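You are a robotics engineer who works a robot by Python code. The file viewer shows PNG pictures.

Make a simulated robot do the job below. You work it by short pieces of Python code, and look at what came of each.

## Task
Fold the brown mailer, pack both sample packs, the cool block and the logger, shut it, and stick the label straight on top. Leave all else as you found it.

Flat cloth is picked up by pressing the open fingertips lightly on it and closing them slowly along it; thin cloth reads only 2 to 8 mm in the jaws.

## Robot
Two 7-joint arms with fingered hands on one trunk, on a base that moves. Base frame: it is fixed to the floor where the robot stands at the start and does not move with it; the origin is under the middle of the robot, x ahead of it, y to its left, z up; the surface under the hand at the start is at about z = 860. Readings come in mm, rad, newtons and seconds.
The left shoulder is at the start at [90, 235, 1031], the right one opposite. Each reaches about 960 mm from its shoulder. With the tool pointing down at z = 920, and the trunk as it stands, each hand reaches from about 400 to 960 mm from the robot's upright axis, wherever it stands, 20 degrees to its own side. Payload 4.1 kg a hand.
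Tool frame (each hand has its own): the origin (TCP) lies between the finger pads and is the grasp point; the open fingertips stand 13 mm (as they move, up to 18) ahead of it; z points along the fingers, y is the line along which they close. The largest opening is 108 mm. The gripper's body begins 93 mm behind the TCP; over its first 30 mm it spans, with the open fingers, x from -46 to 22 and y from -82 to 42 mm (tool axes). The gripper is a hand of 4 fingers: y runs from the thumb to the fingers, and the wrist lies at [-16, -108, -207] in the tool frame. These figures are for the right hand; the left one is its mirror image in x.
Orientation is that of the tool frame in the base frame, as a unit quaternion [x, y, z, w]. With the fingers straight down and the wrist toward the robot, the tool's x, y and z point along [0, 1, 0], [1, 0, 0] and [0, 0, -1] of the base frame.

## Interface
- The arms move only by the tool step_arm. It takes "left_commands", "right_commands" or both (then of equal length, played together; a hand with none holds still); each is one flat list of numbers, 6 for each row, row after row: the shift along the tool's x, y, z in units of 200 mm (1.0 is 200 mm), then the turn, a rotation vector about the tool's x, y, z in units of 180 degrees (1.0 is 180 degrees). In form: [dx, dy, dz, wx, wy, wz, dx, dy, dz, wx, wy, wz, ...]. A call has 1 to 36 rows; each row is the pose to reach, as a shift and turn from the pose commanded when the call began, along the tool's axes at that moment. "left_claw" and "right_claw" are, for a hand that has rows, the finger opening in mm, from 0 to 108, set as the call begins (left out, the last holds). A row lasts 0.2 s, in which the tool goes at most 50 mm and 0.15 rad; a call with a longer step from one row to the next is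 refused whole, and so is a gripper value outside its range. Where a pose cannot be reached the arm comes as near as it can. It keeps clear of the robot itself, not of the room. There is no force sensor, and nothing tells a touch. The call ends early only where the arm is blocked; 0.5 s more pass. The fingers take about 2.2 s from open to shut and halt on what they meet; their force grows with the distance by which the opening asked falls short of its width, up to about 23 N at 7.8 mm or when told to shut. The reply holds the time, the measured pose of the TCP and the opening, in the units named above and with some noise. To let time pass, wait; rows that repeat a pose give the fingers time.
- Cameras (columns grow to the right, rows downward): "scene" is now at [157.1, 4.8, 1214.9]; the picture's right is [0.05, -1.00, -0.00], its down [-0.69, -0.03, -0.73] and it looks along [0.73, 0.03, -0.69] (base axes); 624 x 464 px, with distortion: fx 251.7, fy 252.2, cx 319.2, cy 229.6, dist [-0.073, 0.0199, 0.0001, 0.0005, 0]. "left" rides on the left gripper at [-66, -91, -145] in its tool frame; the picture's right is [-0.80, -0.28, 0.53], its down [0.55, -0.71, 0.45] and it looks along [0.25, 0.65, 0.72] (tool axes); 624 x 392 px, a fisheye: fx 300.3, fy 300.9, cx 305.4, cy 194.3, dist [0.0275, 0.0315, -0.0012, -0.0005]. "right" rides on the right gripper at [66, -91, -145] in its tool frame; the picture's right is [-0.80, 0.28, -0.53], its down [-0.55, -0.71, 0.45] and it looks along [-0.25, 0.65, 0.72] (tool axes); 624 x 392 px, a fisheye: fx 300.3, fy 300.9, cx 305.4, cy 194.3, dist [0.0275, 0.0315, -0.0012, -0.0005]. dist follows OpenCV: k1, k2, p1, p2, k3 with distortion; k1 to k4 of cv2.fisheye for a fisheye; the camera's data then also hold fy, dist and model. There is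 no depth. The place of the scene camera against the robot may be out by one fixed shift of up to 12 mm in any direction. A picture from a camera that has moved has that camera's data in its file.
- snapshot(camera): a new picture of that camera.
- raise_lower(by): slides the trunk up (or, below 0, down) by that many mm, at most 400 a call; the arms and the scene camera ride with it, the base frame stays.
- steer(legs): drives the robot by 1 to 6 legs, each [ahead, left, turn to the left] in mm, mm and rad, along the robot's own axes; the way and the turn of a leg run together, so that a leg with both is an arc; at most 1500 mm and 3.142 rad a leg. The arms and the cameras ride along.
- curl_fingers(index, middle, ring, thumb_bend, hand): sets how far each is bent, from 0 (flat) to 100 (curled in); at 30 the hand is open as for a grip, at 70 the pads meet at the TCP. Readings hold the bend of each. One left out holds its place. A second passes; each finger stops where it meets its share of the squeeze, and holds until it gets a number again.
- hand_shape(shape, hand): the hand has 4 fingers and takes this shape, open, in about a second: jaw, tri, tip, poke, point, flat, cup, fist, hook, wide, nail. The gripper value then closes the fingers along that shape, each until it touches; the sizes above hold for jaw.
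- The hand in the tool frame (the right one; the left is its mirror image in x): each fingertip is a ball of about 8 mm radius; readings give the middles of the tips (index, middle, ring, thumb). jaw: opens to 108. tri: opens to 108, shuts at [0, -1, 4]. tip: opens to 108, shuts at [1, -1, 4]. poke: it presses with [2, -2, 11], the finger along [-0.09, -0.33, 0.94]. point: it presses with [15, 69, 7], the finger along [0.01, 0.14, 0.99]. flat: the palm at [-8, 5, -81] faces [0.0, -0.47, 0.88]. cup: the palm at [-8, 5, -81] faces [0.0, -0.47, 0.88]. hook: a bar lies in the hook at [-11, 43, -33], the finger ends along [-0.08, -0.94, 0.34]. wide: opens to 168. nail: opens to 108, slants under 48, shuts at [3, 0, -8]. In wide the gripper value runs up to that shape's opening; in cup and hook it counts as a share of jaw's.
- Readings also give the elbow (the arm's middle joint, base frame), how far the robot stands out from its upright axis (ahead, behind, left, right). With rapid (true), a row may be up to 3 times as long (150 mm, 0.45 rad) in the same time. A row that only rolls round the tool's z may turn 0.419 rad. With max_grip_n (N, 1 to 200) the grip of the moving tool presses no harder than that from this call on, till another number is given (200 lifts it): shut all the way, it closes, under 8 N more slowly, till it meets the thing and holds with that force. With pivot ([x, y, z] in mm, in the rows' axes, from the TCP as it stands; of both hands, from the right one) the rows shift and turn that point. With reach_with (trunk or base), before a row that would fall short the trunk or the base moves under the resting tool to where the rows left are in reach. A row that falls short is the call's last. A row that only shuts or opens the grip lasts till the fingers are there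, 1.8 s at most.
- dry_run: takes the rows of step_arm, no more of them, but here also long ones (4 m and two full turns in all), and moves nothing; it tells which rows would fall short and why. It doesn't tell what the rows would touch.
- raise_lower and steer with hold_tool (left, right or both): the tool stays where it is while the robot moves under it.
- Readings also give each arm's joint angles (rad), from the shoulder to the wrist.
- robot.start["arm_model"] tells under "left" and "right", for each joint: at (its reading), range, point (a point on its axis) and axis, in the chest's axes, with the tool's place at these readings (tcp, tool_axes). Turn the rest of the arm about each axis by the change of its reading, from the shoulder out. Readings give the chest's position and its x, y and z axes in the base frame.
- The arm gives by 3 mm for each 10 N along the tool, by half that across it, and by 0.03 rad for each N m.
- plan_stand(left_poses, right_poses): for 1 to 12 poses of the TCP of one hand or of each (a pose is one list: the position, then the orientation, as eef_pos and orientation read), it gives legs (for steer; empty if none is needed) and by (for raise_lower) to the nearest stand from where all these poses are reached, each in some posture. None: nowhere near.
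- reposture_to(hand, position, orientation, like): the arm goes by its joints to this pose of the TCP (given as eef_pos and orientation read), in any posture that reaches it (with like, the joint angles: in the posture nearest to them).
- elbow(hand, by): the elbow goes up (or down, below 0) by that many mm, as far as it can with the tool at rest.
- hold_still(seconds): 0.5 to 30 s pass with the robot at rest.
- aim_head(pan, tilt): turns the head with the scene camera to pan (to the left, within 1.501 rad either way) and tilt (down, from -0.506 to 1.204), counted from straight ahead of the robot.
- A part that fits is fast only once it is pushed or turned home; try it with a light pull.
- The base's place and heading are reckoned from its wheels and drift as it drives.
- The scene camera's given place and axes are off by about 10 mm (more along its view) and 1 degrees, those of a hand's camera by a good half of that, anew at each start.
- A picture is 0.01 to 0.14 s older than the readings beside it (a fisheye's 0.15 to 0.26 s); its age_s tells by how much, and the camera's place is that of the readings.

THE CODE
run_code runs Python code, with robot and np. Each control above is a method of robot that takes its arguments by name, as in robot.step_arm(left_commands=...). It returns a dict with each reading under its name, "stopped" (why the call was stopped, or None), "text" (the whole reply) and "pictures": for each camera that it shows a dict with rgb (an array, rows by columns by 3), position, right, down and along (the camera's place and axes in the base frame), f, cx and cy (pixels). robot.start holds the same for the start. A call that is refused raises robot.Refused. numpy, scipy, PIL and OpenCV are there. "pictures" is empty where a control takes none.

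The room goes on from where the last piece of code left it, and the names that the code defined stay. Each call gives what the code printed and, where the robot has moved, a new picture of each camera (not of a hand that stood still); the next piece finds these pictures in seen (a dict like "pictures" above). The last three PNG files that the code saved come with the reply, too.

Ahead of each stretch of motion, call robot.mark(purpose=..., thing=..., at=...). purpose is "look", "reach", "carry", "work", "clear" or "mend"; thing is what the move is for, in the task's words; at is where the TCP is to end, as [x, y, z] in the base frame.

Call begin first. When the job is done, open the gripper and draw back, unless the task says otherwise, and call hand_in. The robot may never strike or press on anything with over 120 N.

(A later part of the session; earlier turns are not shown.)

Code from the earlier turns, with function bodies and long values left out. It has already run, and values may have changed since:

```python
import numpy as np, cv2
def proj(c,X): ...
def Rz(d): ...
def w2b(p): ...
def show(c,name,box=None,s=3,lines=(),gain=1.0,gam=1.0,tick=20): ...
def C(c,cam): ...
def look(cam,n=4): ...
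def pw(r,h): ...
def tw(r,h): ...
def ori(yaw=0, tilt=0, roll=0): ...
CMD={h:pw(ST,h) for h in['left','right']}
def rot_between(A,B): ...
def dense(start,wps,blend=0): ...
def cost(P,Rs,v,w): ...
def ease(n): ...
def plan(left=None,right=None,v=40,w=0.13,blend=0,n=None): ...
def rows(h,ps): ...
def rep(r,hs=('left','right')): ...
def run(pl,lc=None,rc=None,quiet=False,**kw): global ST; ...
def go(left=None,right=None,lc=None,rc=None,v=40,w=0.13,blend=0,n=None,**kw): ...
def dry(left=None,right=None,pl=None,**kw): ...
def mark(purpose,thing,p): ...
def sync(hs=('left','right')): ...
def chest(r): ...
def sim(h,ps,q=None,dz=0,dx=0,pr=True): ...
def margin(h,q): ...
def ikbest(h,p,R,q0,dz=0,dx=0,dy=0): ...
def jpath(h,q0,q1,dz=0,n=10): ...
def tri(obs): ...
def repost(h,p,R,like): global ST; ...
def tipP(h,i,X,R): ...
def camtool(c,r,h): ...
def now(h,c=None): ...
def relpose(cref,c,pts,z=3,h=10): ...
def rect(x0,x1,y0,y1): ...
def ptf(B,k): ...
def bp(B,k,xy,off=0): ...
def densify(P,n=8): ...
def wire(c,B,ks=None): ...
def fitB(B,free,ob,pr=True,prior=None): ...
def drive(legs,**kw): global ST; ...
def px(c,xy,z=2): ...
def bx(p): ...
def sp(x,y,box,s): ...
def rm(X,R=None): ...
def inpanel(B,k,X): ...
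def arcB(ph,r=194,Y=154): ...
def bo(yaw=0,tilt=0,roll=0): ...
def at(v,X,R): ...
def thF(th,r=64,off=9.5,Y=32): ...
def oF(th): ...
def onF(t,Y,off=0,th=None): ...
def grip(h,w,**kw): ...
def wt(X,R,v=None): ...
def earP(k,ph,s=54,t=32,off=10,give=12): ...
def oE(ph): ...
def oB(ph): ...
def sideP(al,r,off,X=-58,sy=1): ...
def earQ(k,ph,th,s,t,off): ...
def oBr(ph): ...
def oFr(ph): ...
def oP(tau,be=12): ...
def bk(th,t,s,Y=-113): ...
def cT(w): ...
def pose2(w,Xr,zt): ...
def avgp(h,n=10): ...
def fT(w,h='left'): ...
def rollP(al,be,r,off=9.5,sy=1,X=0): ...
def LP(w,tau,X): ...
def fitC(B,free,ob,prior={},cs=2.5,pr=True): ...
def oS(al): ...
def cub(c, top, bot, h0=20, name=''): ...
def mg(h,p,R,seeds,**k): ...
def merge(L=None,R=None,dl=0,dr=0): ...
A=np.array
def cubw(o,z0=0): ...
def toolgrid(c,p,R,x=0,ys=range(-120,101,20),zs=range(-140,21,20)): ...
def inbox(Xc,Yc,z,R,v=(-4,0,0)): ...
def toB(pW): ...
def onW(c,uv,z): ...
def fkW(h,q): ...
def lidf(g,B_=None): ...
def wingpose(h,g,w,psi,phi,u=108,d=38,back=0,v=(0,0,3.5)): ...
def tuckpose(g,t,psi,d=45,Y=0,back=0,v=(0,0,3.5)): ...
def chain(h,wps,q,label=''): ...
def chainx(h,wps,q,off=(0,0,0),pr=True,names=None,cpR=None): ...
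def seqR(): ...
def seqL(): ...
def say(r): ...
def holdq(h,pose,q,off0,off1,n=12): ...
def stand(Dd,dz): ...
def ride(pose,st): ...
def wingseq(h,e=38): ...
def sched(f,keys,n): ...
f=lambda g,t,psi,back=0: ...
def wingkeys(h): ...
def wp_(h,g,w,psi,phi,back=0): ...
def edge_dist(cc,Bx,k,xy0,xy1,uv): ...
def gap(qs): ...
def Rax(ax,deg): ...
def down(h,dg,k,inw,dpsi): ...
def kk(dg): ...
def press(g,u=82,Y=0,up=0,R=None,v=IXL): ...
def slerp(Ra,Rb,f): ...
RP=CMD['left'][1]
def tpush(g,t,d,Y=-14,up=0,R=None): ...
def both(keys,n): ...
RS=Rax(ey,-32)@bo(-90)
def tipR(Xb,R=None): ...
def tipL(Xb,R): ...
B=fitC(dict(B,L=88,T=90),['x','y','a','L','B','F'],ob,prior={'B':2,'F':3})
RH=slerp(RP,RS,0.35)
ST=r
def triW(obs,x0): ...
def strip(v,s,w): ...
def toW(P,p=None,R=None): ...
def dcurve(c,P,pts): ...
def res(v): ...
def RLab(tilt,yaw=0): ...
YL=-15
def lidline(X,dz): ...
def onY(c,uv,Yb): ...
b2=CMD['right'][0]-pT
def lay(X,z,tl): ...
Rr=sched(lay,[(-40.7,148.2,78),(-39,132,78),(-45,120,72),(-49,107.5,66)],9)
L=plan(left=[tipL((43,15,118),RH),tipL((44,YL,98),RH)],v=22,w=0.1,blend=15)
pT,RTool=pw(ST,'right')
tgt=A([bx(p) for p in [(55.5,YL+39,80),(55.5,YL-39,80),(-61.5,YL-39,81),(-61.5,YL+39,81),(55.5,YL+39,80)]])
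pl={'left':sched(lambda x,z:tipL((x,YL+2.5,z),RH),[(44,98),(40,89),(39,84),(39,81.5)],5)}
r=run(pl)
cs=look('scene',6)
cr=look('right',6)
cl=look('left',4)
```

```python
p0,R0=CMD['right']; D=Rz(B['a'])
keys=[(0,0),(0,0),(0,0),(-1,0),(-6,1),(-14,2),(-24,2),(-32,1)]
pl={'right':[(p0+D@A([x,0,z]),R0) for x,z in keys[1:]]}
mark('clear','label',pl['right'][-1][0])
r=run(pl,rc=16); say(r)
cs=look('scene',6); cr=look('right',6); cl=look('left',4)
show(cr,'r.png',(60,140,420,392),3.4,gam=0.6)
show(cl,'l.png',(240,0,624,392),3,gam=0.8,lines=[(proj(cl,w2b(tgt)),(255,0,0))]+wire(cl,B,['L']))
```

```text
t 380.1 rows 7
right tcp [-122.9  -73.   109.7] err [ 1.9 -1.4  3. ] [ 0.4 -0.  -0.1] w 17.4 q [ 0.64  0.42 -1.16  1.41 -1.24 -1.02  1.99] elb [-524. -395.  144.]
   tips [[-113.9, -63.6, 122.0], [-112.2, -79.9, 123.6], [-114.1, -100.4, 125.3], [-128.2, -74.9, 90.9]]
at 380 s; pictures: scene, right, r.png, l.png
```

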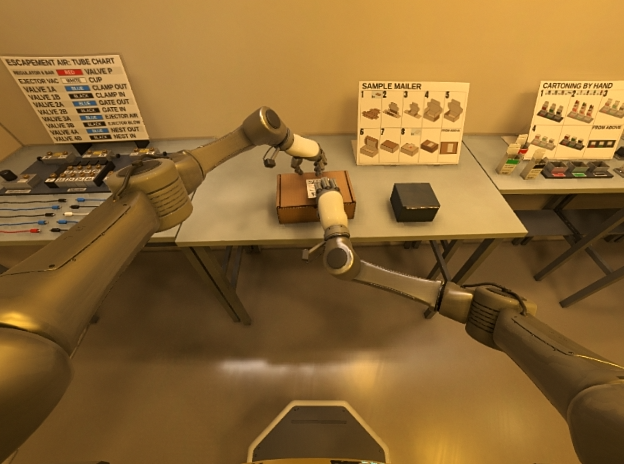

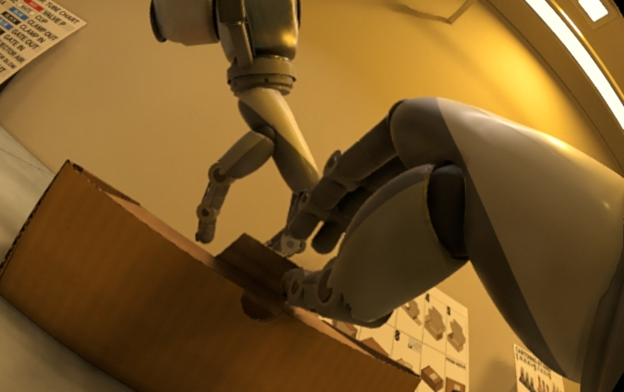

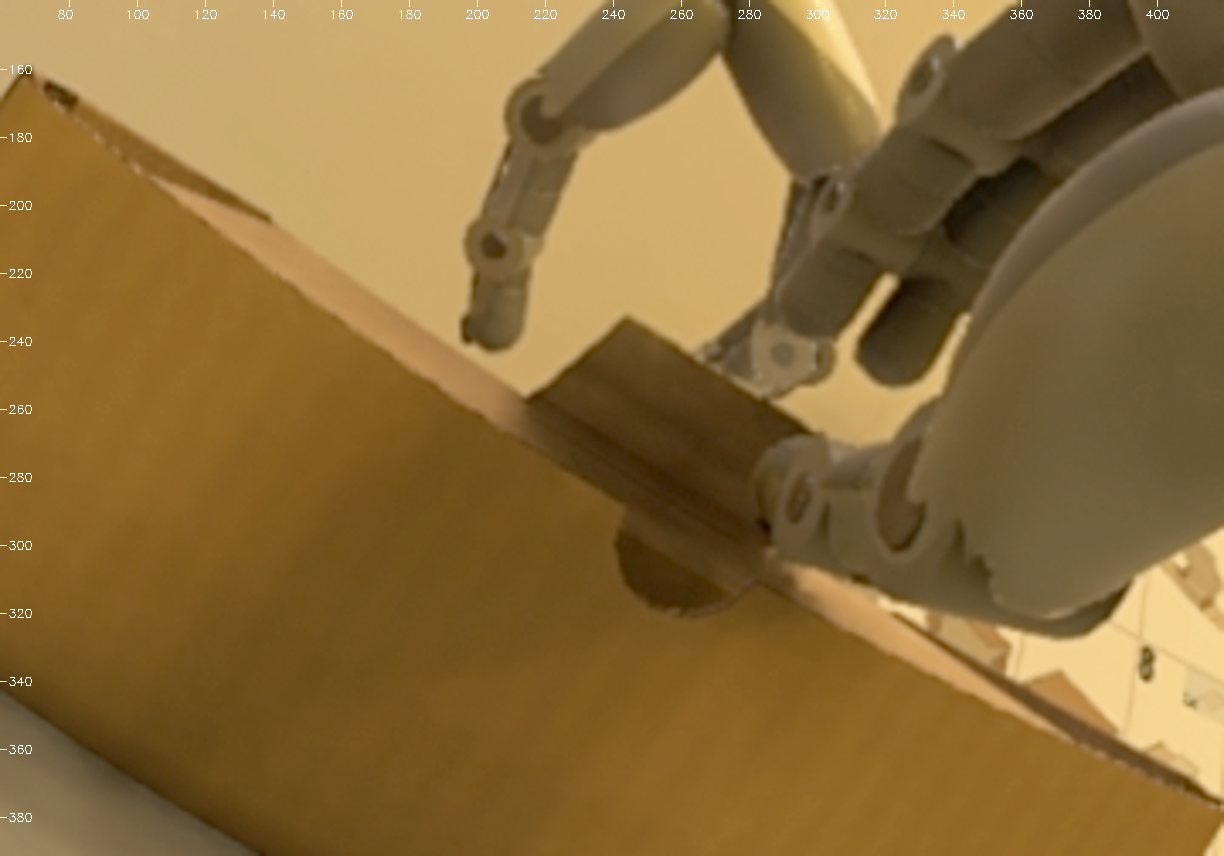

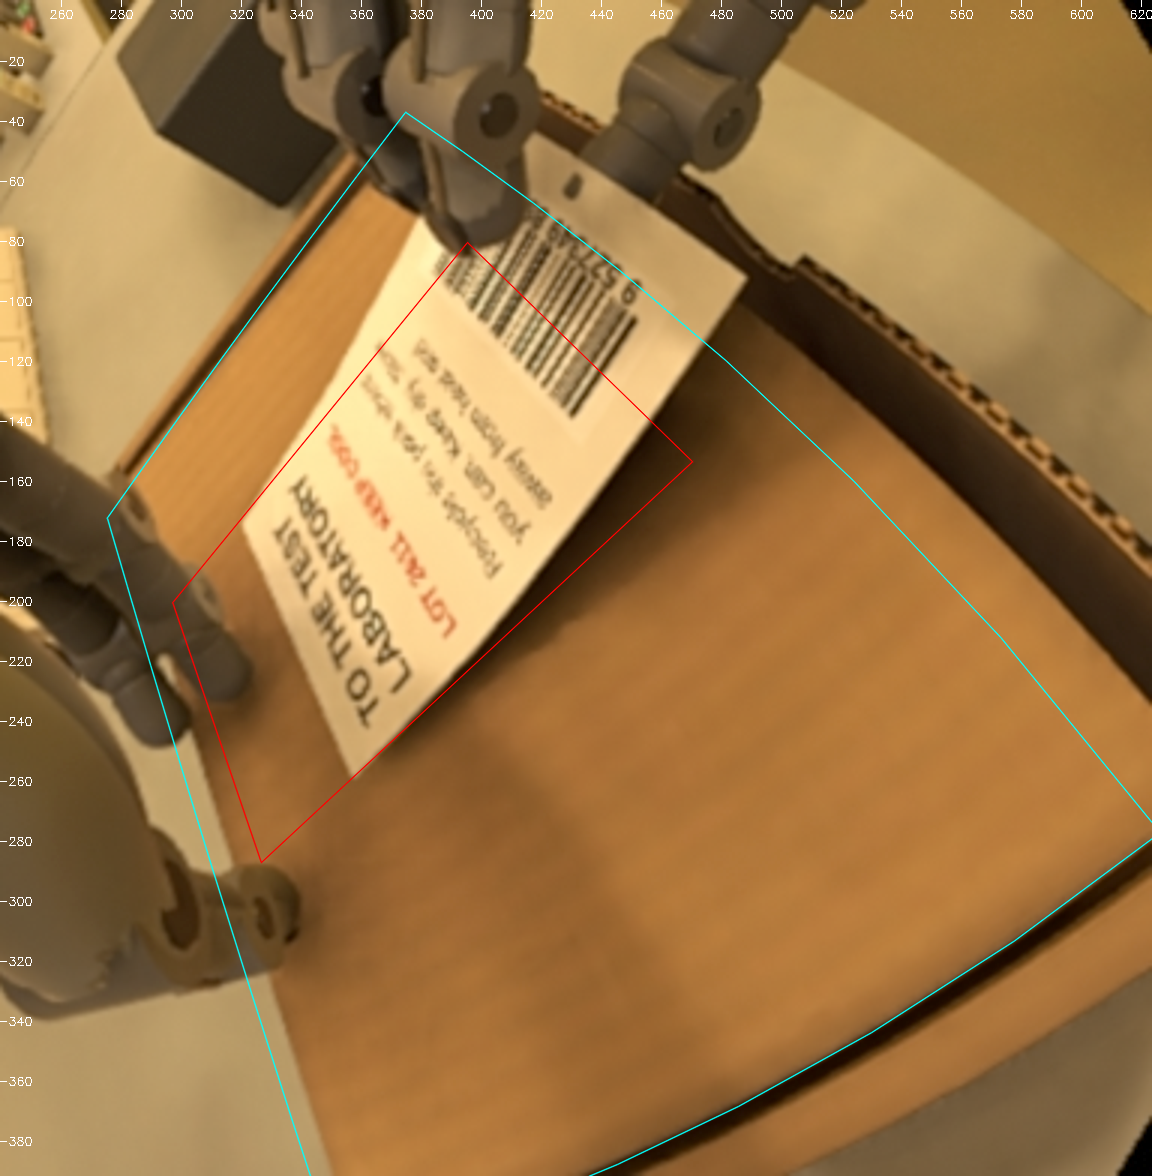

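```python
cl=look('left',8); cr=look('right',8); cs=look('scene',8)
show(cl,'l.png',(380,10,510,130),9,gam=0.7,tick=10)
show(cr,'r.png',(205,215,335,325),9,gam=0.5,tick=10)
show(cs,'s.png',(268,150,362,228),11,gam=0.8,lines=wire(cs,B,['L']))
rep(ST,['left','right']); print(ST['text'])
```

```text
left tcp [ -0.7 -37.1  93.3] err [-0.1 -2.4  5. ] [-0.9  0.2 -0.2] w 36.6 q [ 1.24  0.4  -1.16  0.54 -1.15  0.84  1.62] elb [-363.  218.  330.]
   tips [[-5.4, -65.3, 86.8], [12.5, -62.4, 93.7], [26.8, -61.3, 103.5], [0.1, -10.8, 89.8]]
right tcp [-122.9  -73.   109.7] err [ 1.9 -1.4  3. ] [ 0.4 -0.  -0.1] w 17.4 q [ 0.64  0.42 -1.16  1.41 -1.24 -1.02  1.99] elb [-524. -395.  144.]
   tips [[-113.9, -63.6, 122.0], [-112.2, -79.9, 123.6], [-114.1, -100.4, 125.3], [-128.2, -74.9, 90.9]]
time: 380.1
left_eef_pos: [585.6, 290.8, 953.3]
left_orientation: [0.976, 0.127, 0.174, -0.008]
left_gripper_width: 36.6
left_shape: jaw
left_bend: [55.0, 56.0, 57.0, 56.0]
left_fingertips: [[-8.8, 27.6, 4.6], [10.6, 26.2, 4.2], [27.4, 26.4, -0.1], [1.6, -26.3, 3.5]]
left_joint angles: [1.243, 0.401, -1.164, 0.538, -1.147, 0.841, 1.62]
left_elbow: [183.5, 476.1, 1190.0]
right_eef_pos: [471.9, 233.3, 969.7]
right_orientation: [0.494, 0.677, 0.426, 0.34]
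right_gripper_width: 17.4
right_shape: jaw
right_bend: [64.0, 64.0, 64.0, 63.0]
right_fingertips: [[8.0, 15.6, 4.0], [-8.5, 16.4, 3.6], [-28.7, 15.7, -0.4], [-0.6, -19.4, 2.7]]
right_joint angles: [0.644, 0.422, -1.164, 1.407, -1.243, -1.019, 1.986]
right_elbow: [135.7, -156.6, 1004.0]
right joints allow a turn about the tool's z of: [1.571, -2.618]
trunk travel left (down, up): [-786.0, 154.0]
robot x, y, heading: [-234.8, 135.0, 0.147]
stands out: [871.0, 289.0, 346.0, 421.0]
chest position: [-228.6, 137.3, 1279.4]
chest axes: [[0.9898, 0.1425, -0.0035], [-0.1425, 0.9898, 0.0003], [0.0035, 0.0002, 1.0]]
head pan, tilt: [0.002, 0.88]
at 380 s; pictures: l.png, r.png, s.png
```

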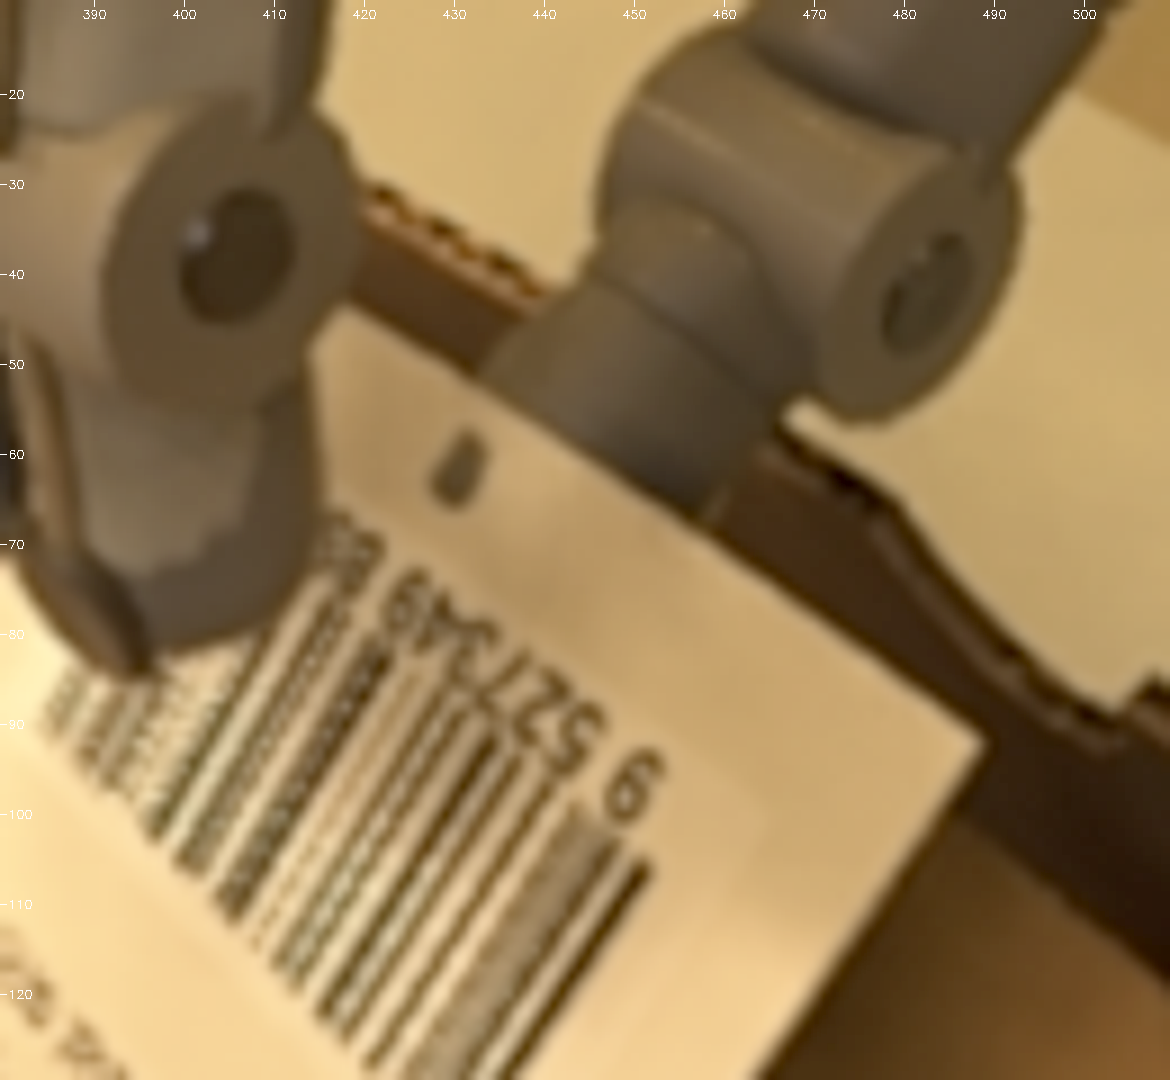

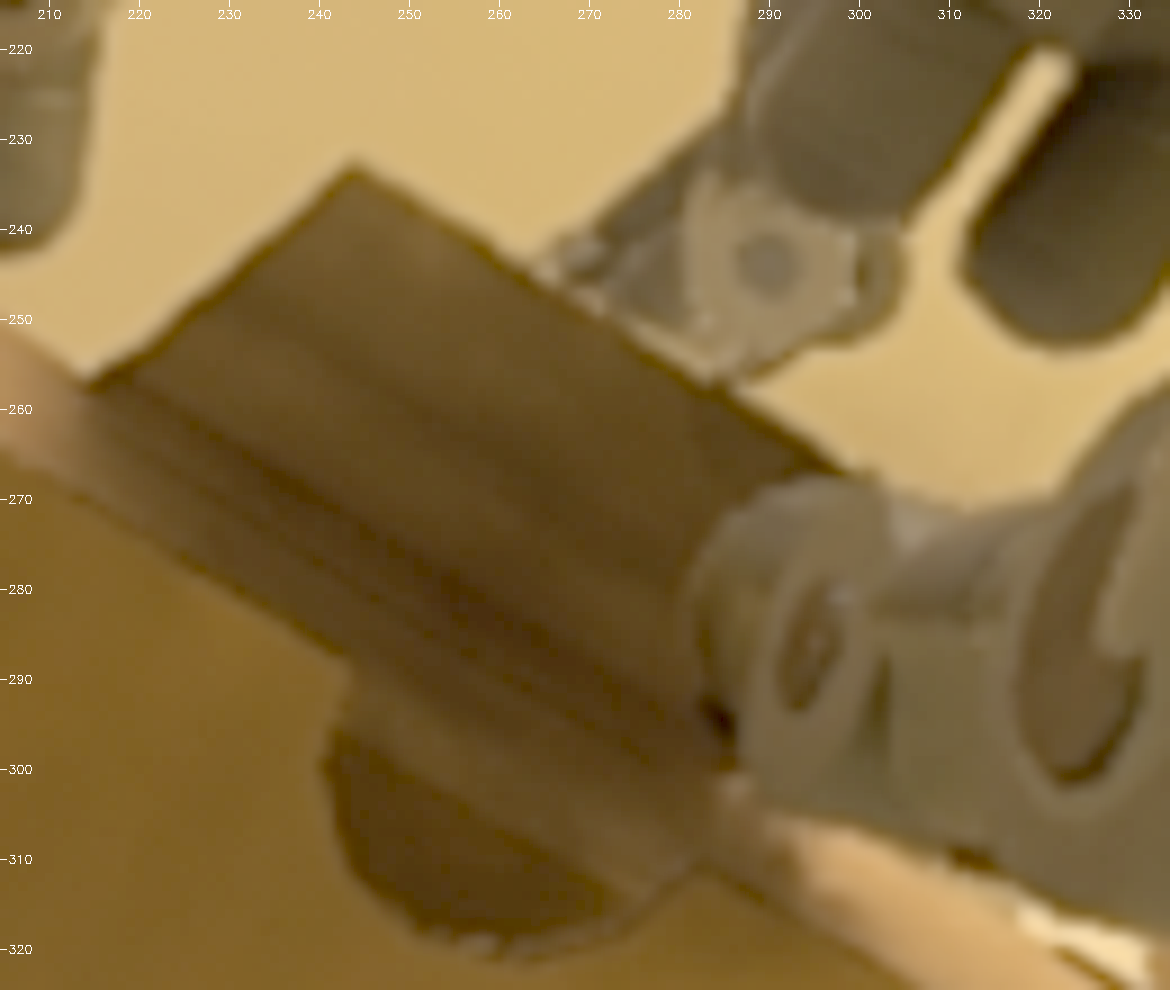

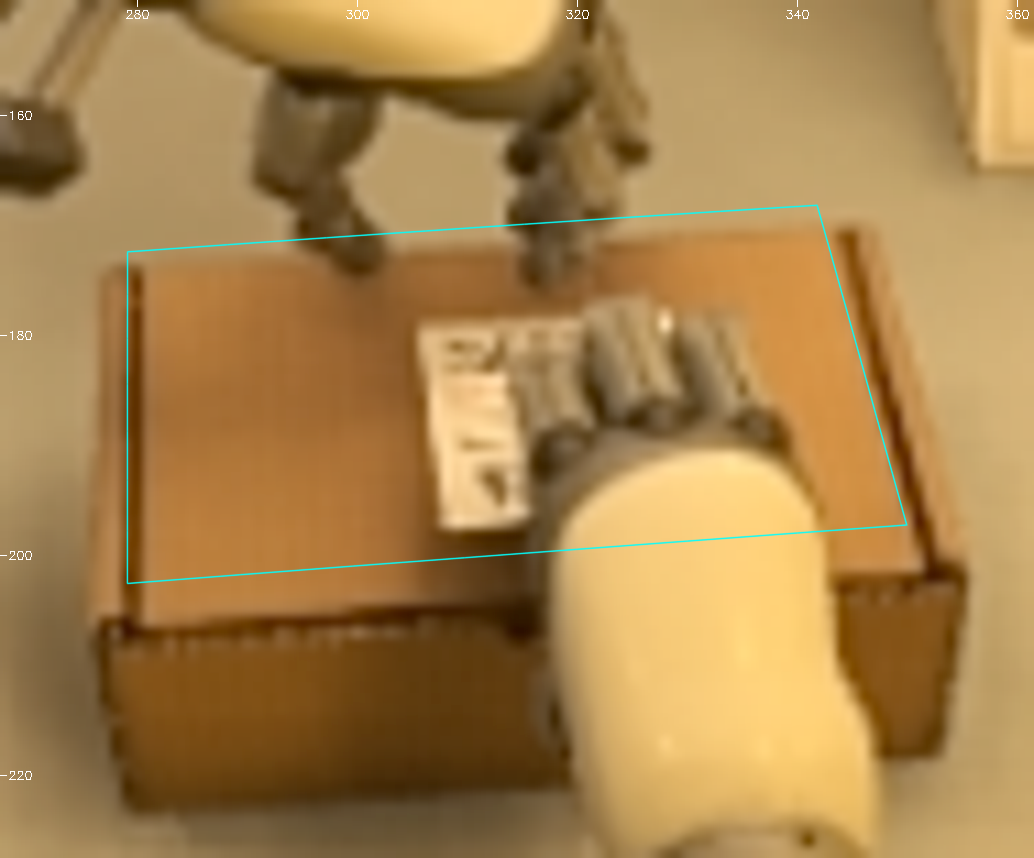

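```python
ob=[(cs,'L',(303,107),(279.8,206.6)),(cs,'L',(303,-107),(351.3,201.7)),(cs,'L',(154,107),(280.3,173.7)),(cs,'L',(154,-107),(343.8,170.5)),(cs,'base',(-79,119),(279.2,223)),(cs,'base',(-79,-119),(353,218.2)),(cs,'F',(-152.5,114.7),(277.8,208.5)),(cs,'F',(-152.5,-114.7),(354,202.8)),
    (cl,'L',(154,-107),(282,160)),(cl,'F',(-152.5,10.5),(506,86)),(cl,'F',(-152.5,-10.5),(478,64)),(cr,'F',(-152.5,10.5),(244,288)),(cr,'F',(-152.5,-10.5),(283,311)),(cr,'F',(-152.5,114.7),(66,161))]
Bn=fitC(B,['x','y','a','L','B','F'],ob,prior={'B':2,'F':3})
print('gamma',180-Bn['B']-Bn['L']); Bold=B; B=Bn
def lidz(X): 
    H,eu,ni,ey=lidf(180-B['B']-B['L']); h=toB(H); e=Rz(-B['a'])@eu; return h[2]+(X-h[0])/e[0]*e[2]+1.5
print([round(lidz(X),1) for X in (60,0,-60)])
for nm,uv in [('FL',(357.5,259)),('FR',(319.5,174)),('hinge mid',(304,252)),('hinge mid2',(350,388)),('left edge a',(440,391)),('left edge b',(620,283))]:
    print(nm,toB(onW(cl,uv,79)).round(1))
x,res_=triW([(cr,(243.7,232.5)),(cl,(489,92))],pT); print('NL',toB(x).round(1),res_)
print('thumb',toB(tw(ST,'right')[3]).round(1),'left index',toB(tw(ST,'left')[0]).round(1))
show(cl,'l.png',(240,0,624,392),3,gam=0.8,lines=wire(cl,B,['L','F']))
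```

```text
{'x': -59.0, 'y': -54.7, 'a': 3.4, 'L': 88.3, 'B': 93.6, 'F': 82.7} z 1.8 cam [('scene', array([-1.6,  0.4, -0.9])), ('left', array([-1.3, -0.6, -0.5])), ('right', array([4. , 0.2, 1.7]))] res [ 0.3 -0.1 -0.  -0.  -0.   0.4 -0.2 -0.3 -0.2  0.4 -0.1 -0.1 -0.4 -0.1  0.5  0.3 -0.3 -0.3 -0.6 -1.   1.1  2.4  1.   0.6 -0.9 -0.8 -0.1  0. ]
gamma -1.907895276192093
[np.float64(79.7), np.float64(77.7), np.float64(75.7)]
FL [39.  25.5 79. ]
FR [ 40.4 -51.6  79. ]
hinge mid [80.3 -8.1 79. ]
hinge mid2 [77.9 91.3 79. ]
left edge a [ 24.3 110.4  79. ]
left edge b [-61.7 109.3  79. ]
NL [-73.4  22.9  98.8] [ 1.1 -0.1  0.6  0.7]
thumb [-70.2 -16.1  90.9] left index [ 52.9 -13.8  86.8]
at 380 s; pictures: l.png
```

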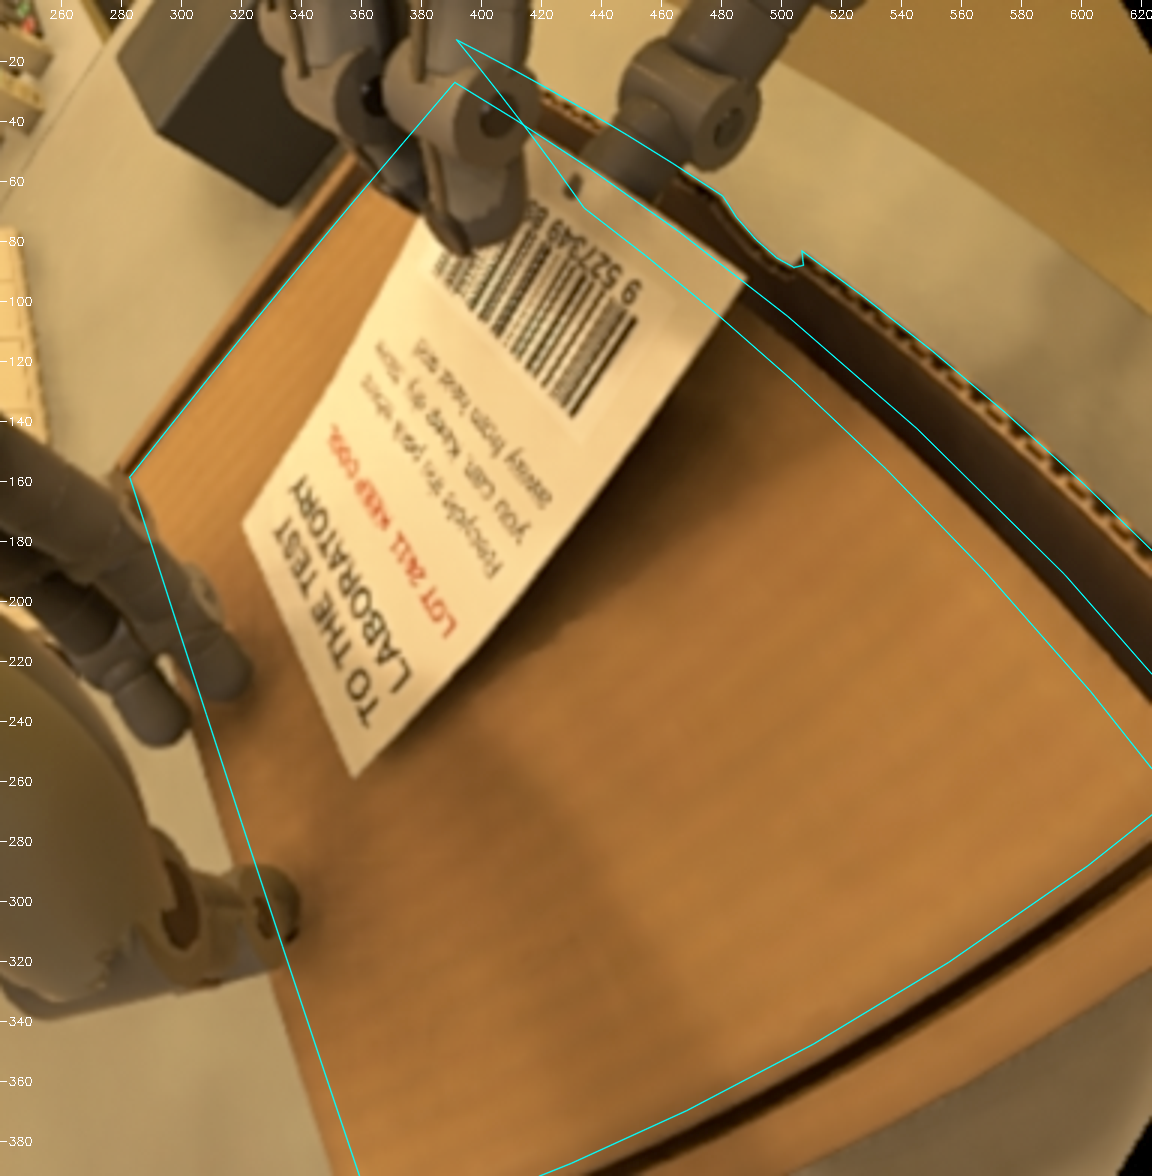

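```python
B=fitC(B,['x','y','a','L','F'],ob[:11]+[(cl,'L',(152,-8),(304,252)),(cl,'L',(152,91),(350,388))],prior={'F':3},cs=1.0)
print('gamma',180-B['B']-B['L'])
for nm,uv in [('FL',(357.5,259)),('FR',(319.5,174)),('hinge mid',(304,252)),('hinge mid2',(350,388)),('left edge a',(440,391)),('left edge b',(620,283))]:
    print(nm,toB(onW(cl,uv,79)).round(1))
pL,RLh=CMD['left']
L=sched(lambda x,z:(pL+Rz(B['a'])@A([x,0,z]),RLh),[(0,0),(1,10),(3,22),(4,27)],5)
mark('mend','label',CMD['right'][0])
r=run({'left':L+[L[-1]]*2,'right':[CMD['right']]*7},rc=0,max_grip_n=6); say(r)
cs=look('scene',6); cr=look('right',6); cl=look('left',4)
show(cr,'r.png',(140,140,420,392),4,gam=0.6)
show(cl,'l.png',(240,0,624,392),3,gam=0.8,lines=wire(cl,B,['L']))
```

```text
{'x': -56.0, 'y': -54.4, 'a': 3.3, 'L': 88.6, 'F': 81.5} z 1.8 cam [('scene', array([-0.1,  0.4, -0.1])), ('left', array([ 0.1, -0.4, -1. ]))] res [ 0.3 -0.1 -0.2  0.1  0.   0.2 -0.2 -0.3 -0.2  0.1 -0.2 -0.3 -0.5  0.   0.4  0.6 -1.6  0.5 -0.7 -0.7  1.   2.6  1.9 -2.1 -0.2  0.1]
gamma -2.2070096583049548
FL [35.9 25.5 79. ]
FR [ 37.4 -51.6  79. ]
hinge mid [77.3 -8.  79. ]
hinge mid2 [74.6 91.4 79. ]
left edge a [ 20.9 110.4  79. ]
left edge b [-65.  109.1  79. ]
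t 382.8 rows 7
left tcp [  3.7 -33.3 115.5] err [0.3 1.2 0.2] [-0.2  0.  -0.2] w 35.0 q [ 1.28  0.43 -1.18  0.57 -1.16  0.86  1.67] elb [-361.  224.  346.]
   tips [[-0.2, -58.9, 108.7], [16.9, -58.7, 115.7], [31.1, -57.7, 125.5], [4.5, -7.0, 112.3]]
right tcp [-123.2  -72.7  109.4] err [ 1.6 -1.   2.7] [ 0.4 -0.  -0.1] w 0.1 q [ 0.64  0.42 -1.16  1.41 -1.24 -1.02  1.98] elb [-524. -396.  143.]
   tips [[-119.1, -64.1, 110.7], [-117.5, -81.6, 111.3], [-120.3, -100.2, 111.1], [-125.4, -72.6, 99.7]]
at 383 s; pictures: scene, right, left, r.png, l.png
```

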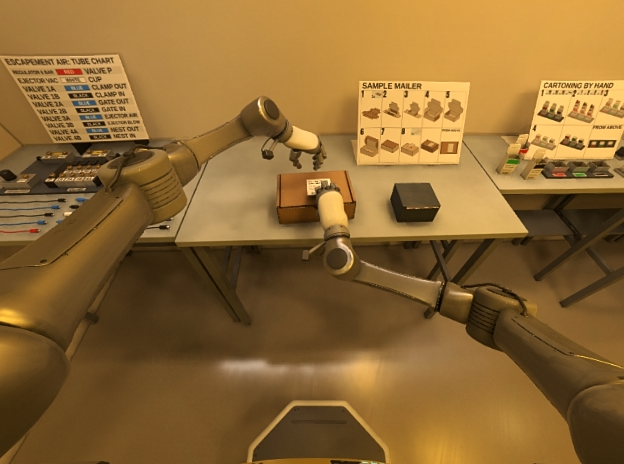

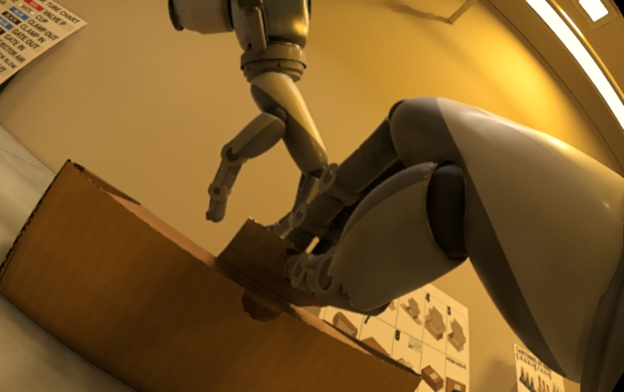

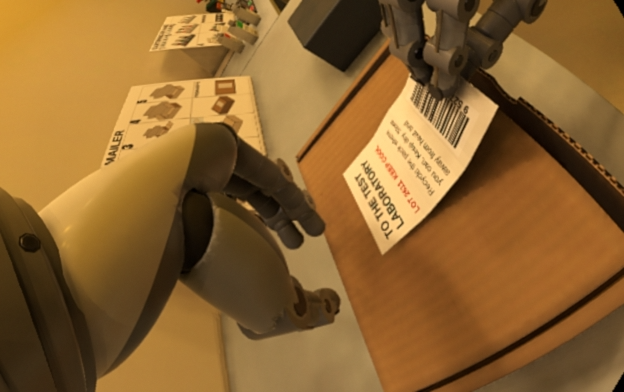

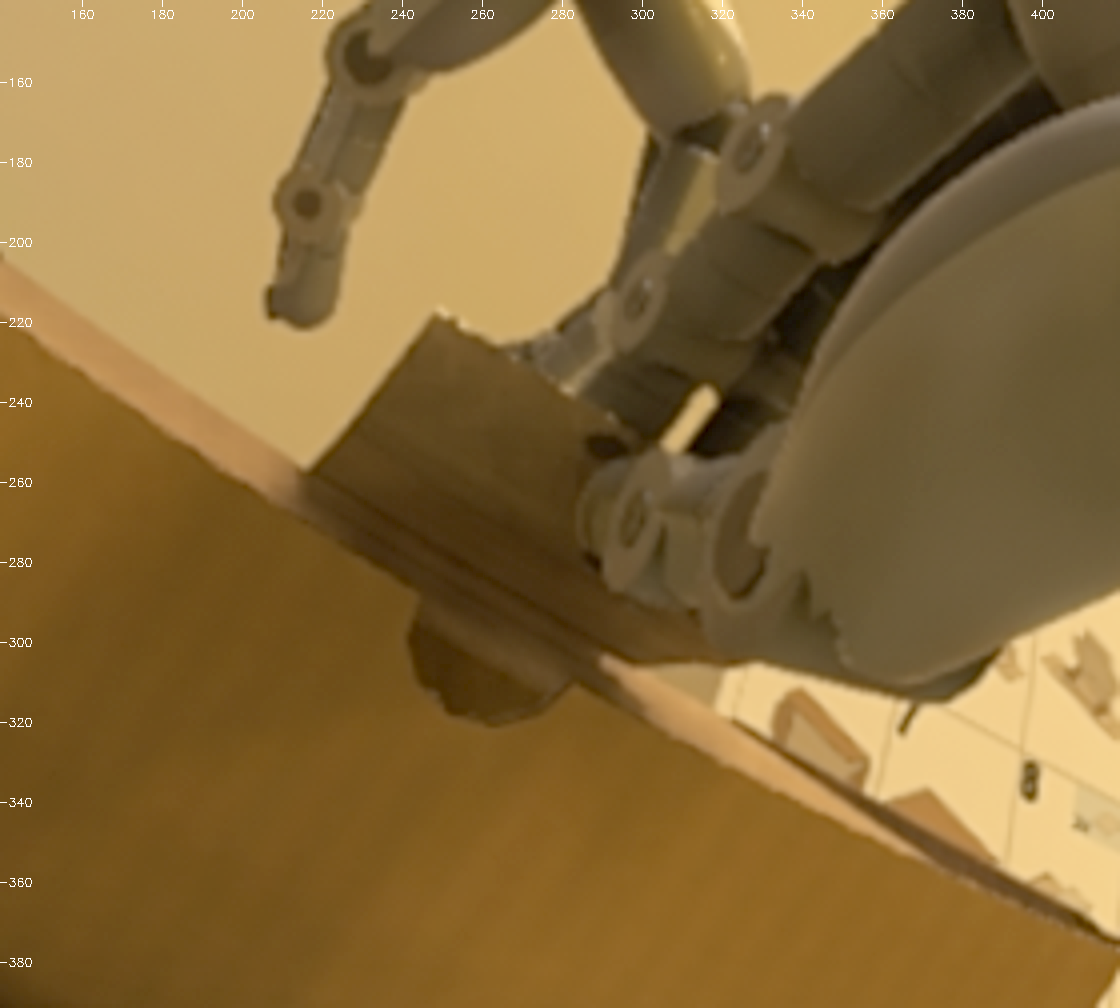

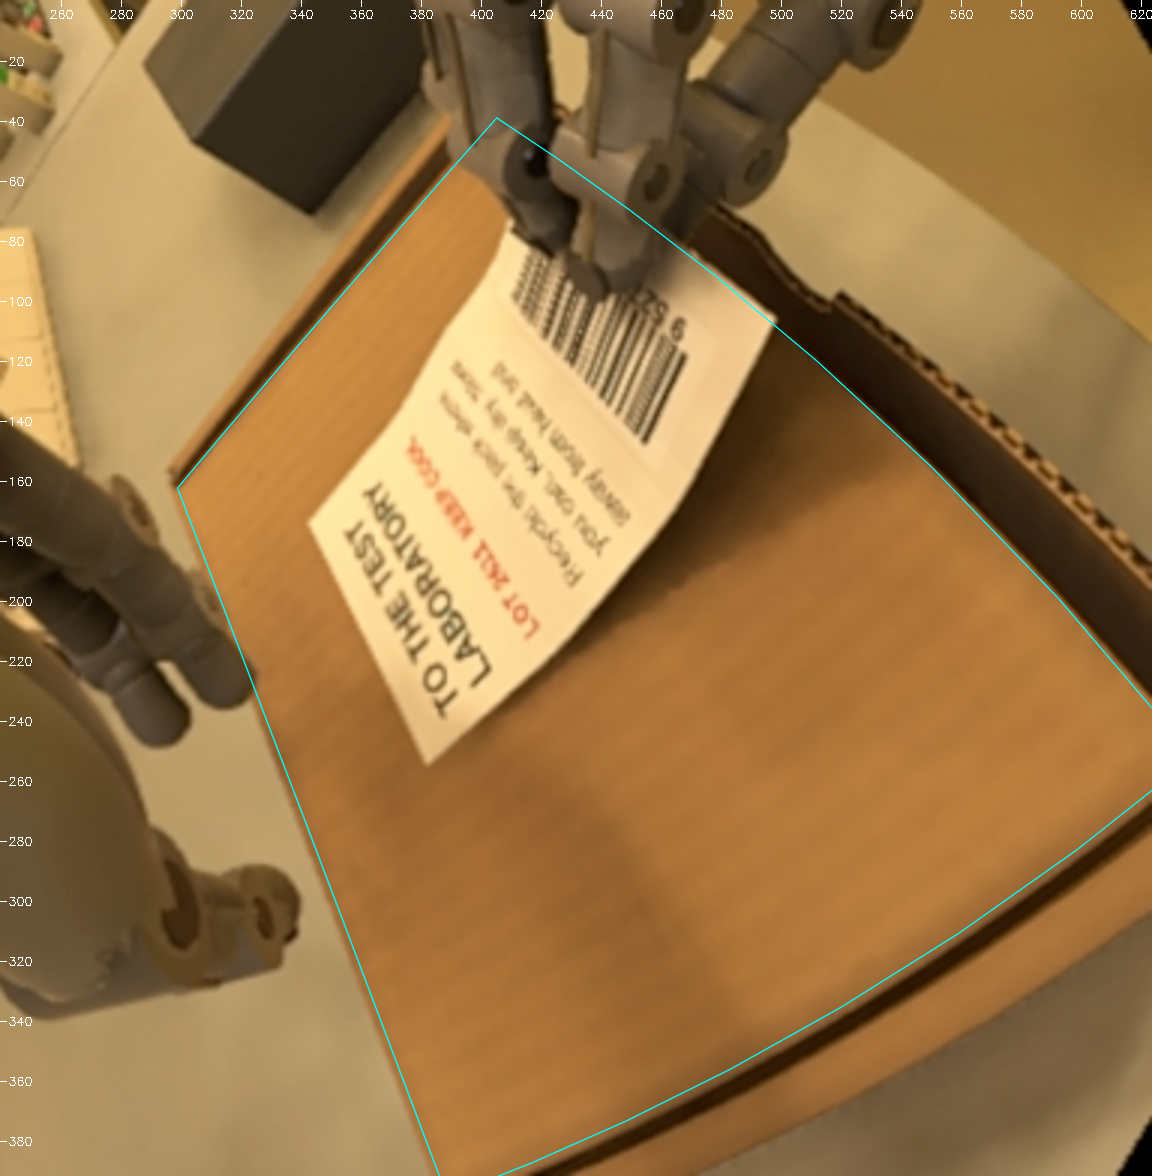

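```python
pT,RTool=pw(ST,'right')
P={}
for nm,uv in [('FL',(382,255)),('FR',(342,174)),('hinge R',(299,163)),('hinge mid',(326,243)),('hinge mid2',(382,388)),('left edge a',(417,391)),('left edge b',(620,269))]:
    P[nm]=toB(onW(cl,uv,79)); print(nm,P[nm].round(1))
x,res_=triW([(cr,(249,217.5)),(cl,(498.5,105.5))],pT); print('NL',toB(x).round(1),res_,'tool',(RTool.T@(x-pT)).round(1))
print('tcp',toB(pT).round(1),'cmd-act',(CMD['right'][0]-pT).round(1))
print('far edge yaw',np.degrees(np.arctan2(P['FR'][0]-P['FL'][0],P['FL'][1]-P['FR'][1])).round(1),'hinge',np.degrees(np.arctan2(P['hinge mid'][0]-P['hinge mid2'][0],P['hinge mid2'][1]-P['hinge mid'][1])).round(1))
```

```text
FL [35.2 25.5 79. ]
FR [ 35.  -51.1  79. ]
hinge R [  71.8 -105.2   79. ]
hinge mid [ 75.3 -13.2  79. ]
hinge mid2 [73.8 99.6 79. ]
left edge a [ 51.  109.1  79. ]
left edge b [-66.  107.9  79. ]
NL [-72.8  24.8 107.1] [ 0.5 -0.   0.2  0.3] tool [39.5 -1.9 -2.4]
tcp [-68.1 -14.4 109.4] cmd-act [-1.6  1.  -2.7]
far edge yaw -0.1 hinge 0.8
at 383 s; pictures: none, as the robot has not moved
```

```python
b2=CMD['right'][0]-pT
Rcur=CMD['right'][1]; Rfix=RLab(66).T@Rcur
def lay2(X,z,tl,yw): return bx((X,-14.4,z))+b2,Rz(yw)@RLab(tl)@Rfix
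Rr=sched(lay2,[(-68.1,109.4,66,0),(-65,124,74,0.2),(-60,139,80,0.4),(-46,139,80,0.6),(-44,131,80,0.6),(-46,120,73,0.6),(-48,109.4,66,0.6)],14)
RH=slerp(RP,RS,0.2)
L=plan(left=[tipL((50,-12,116),RH),tipL((30,-12,101),RH)],v=12,w=0.1,blend=10)
pl=merge(L,{'right':Rr},dl=14-len(L['left'])+1)
print(len(L['left']))
mark('mend','label',Rr[-1][0])
r=run(pl); say(r)
cs=look('scene',6); cr=look('right',6); cl=look('left',4)
pT,RTool=pw(ST,'right'); print(toB(pT))
tgt=A([bx(p) for p in [(55,-13+39,79.5),(55,-13-39,79.5),(-62,-13-39,76),(-62,-13+39,76),(55,-13+39,79.5)]])
show(cr,'r.png',(140,140,420,392),4,gam=0.6)
show(cl,'l.png',(240,0,624,392),3,gam=0.8,lines=[(proj(cl,w2b(tgt)),(255,0,0))]+wire(cl,B,['L']))
```

```text
3
t 386.3 rows 15
left tcp [-20.7 -40.8 107. ] err [-0.7 -2.2 -0.4] [ 0.1 -0.1 -0.1] w 35.0 q [ 1.26  0.46 -1.2   0.68 -1.18  0.86  1.76] elb [-365.  244.  341.]
   tips [[-24.8, -66.4, 100.4], [-7.4, -66.1, 106.6], [7.2, -65.1, 115.8], [-20.0, -14.5, 103.7]]
right tcp [-104.3  -71.1  109.8] err [ 0.4 -0.6  3.1] [ 0.5  0.1 -0.1] w 0.1 q [ 0.67  0.41 -1.16  1.35 -1.25 -0.99  2.03] elb [-513. -393.  148.]
   tips [[-99.9, -61.4, 111.4], [-97.3, -79.1, 111.4], [-101.1, -98.6, 111.4], [-105.6, -70.9, 99.3]]
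[-49.16 -13.89 109.8 ]
at 386 s; pictures: scene, right, left, r.png, l.png
```

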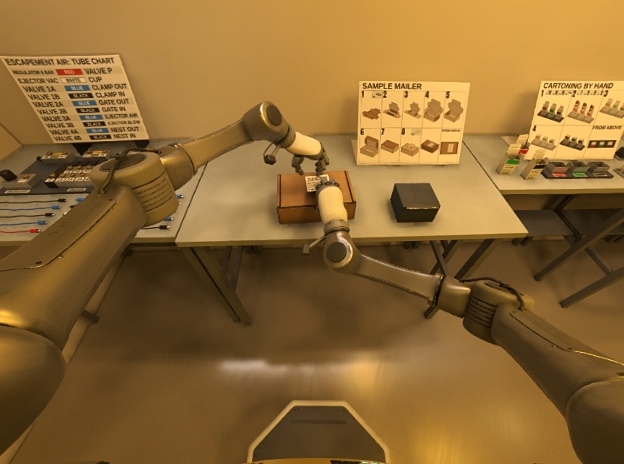

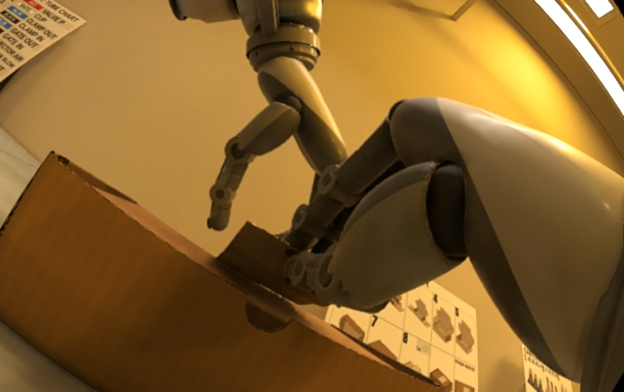

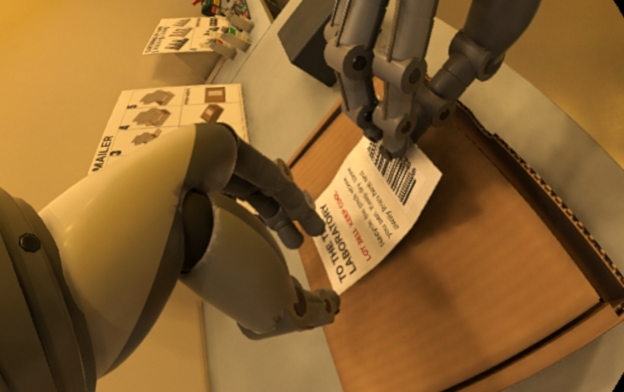

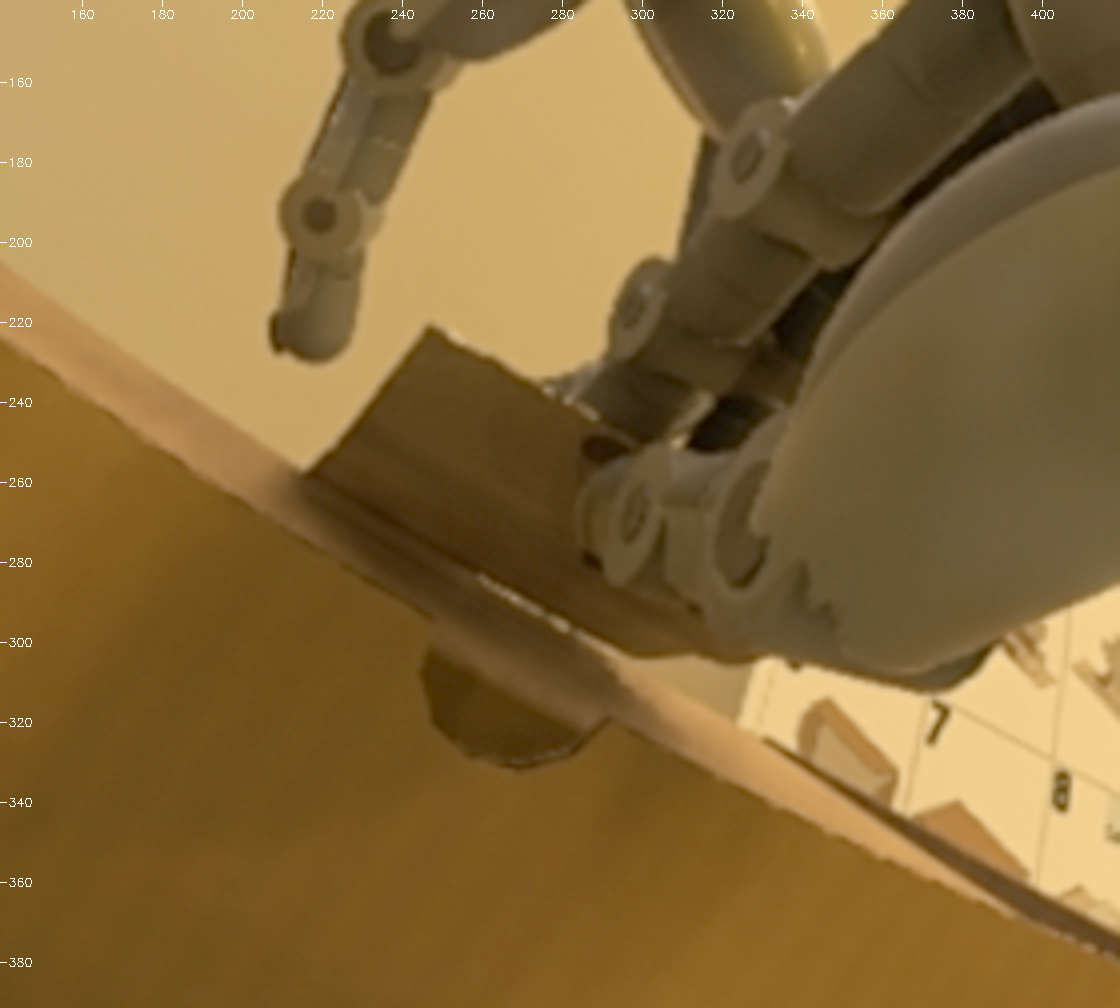

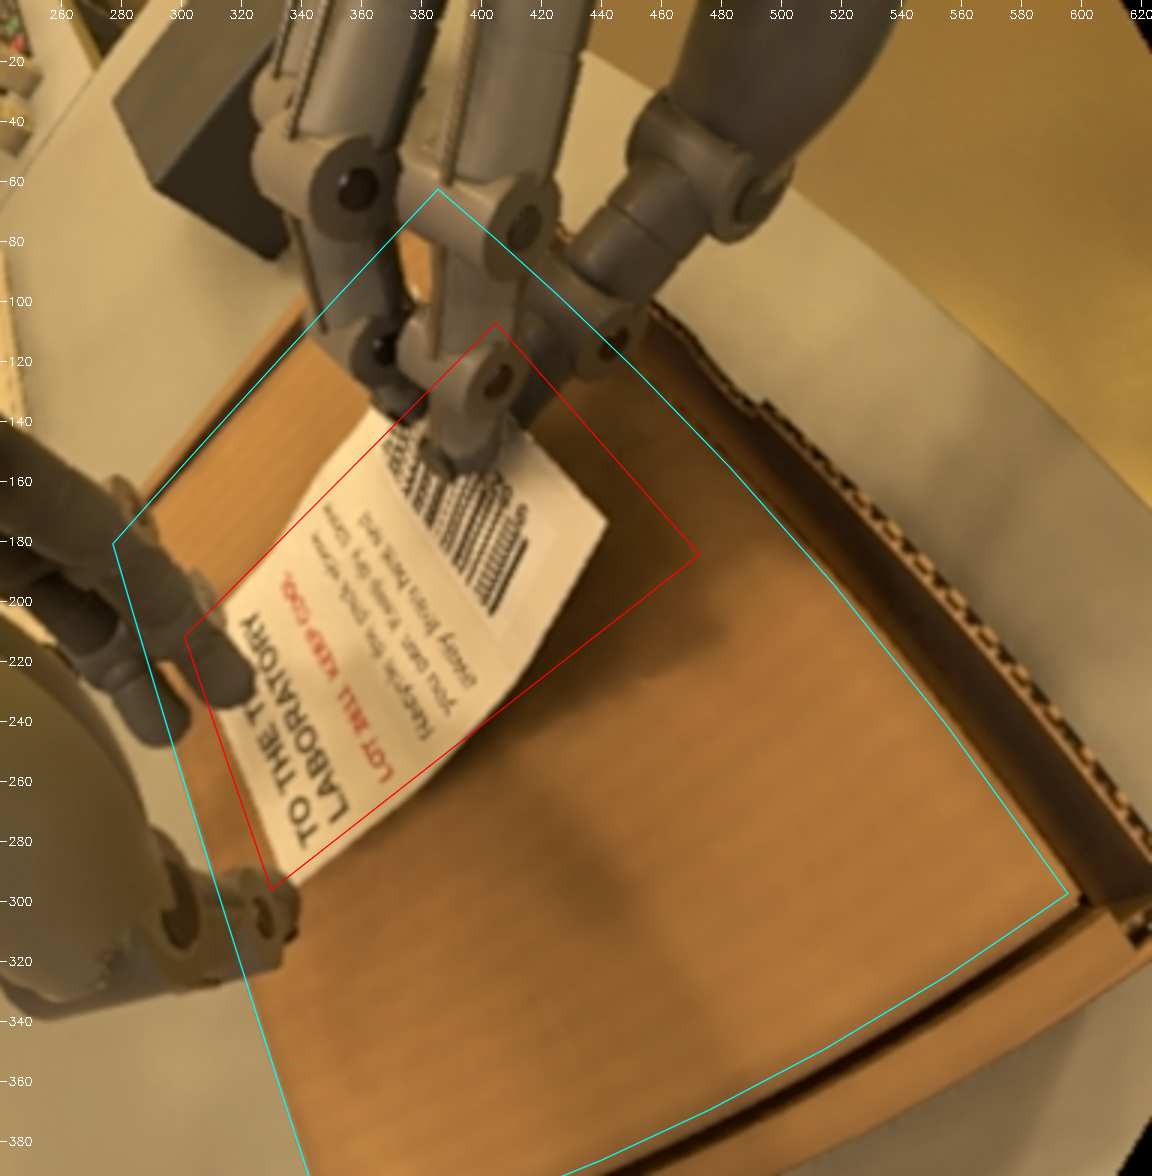

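```python
for nm,uv in [('FL',(338,294)),('far mid',(314.5,236)),('left edge',(381,260)),('hinge mid',(296,255)),('hinge mid2',(337,388))]:
    print(nm,toB(onW(cl,uv,79)).round(1))
pl={'left':sched(lambda x,z:tipL((x,-13,z),RH),[(30,101),(30,90),(30,84),(30,80),(30,77.5)],5)}
mark('work','label (press it on)',pl['left'][-1][0])
r=run(pl); say(r); print(toB(tw(ST,'left')[0]).round(1))
cl=look('left',4); show(cl,'l0.png',(240,0,624,392),2.5,gam=0.8,lines=[(proj(cl,w2b(tgt)),(255,0,0))])
mark('clear','label',CMD['right'][0])
r=run({'right':[CMD['right']]},rc=16); say(r); rep(r,['left'])
cs=look('scene',6); cr=look('right',6); cl=look('left',4)
show(cr,'r.png',(140,140,420,392),4,gam=0.6)
show(cl,'l.png',(240,0,624,392),3,gam=0.8,lines=[(proj(cl,w2b(tgt)),(255,0,0))]+wire(cl,B,['L']))
```

```text
FL [48.1 28.  79. ]
far mid [ 50.5 -23.4  79. ]
left edge [ 7.7 26.9 79. ]
hinge mid [ 75.3 -22.1  79. ]
hinge mid2 [75.4 85.  79. ]
t 387.8 rows 5
left tcp [-20.4 -42.1  92.3] err [-0.5 -2.5  8.4] [-0.7 -0.  -0.1] w 37.0 q [ 1.23  0.44 -1.19  0.63 -1.16  0.84  1.71] elb [-367.  234.  332.]
   tips [[-26.0, -67.0, 88.3], [-7.2, -67.4, 92.3], [7.5, -66.3, 101.4], [-19.8, -15.8, 88.7]]
[ 29.3 -14.3  88.3]
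t 389.5 rows 1
right tcp [-105.6  -73.   110.5] err [-0.9 -2.5  3.8] [ 0.5  0.  -0.2] w 22.4 q [ 0.67  0.41 -1.16  1.35 -1.25 -0.98  2.04] elb [-514. -392.  150.]
   tips [[-96.8, -62.4, 122.9], [-93.4, -79.5, 123.2], [-96.1, -99.3, 125.2], [-112.2, -76.2, 87.7]]
left tcp [-18.7 -41.1  91.9] err [ 1.2 -1.5  8. ] [-0.8 -0.   0. ] w 36.3 q [ 1.23  0.44 -1.18  0.63 -1.16  0.84  1.71] elb [-366.  232.  332.]
   tips [[-24.1, -66.7, 86.3], [-5.4, -66.4, 91.9], [9.3, -65.2, 101.1], [-18.1, -14.8, 88.2]]
at 390 s; pictures: scene, right, left, l0.png, r.png, l.png
```

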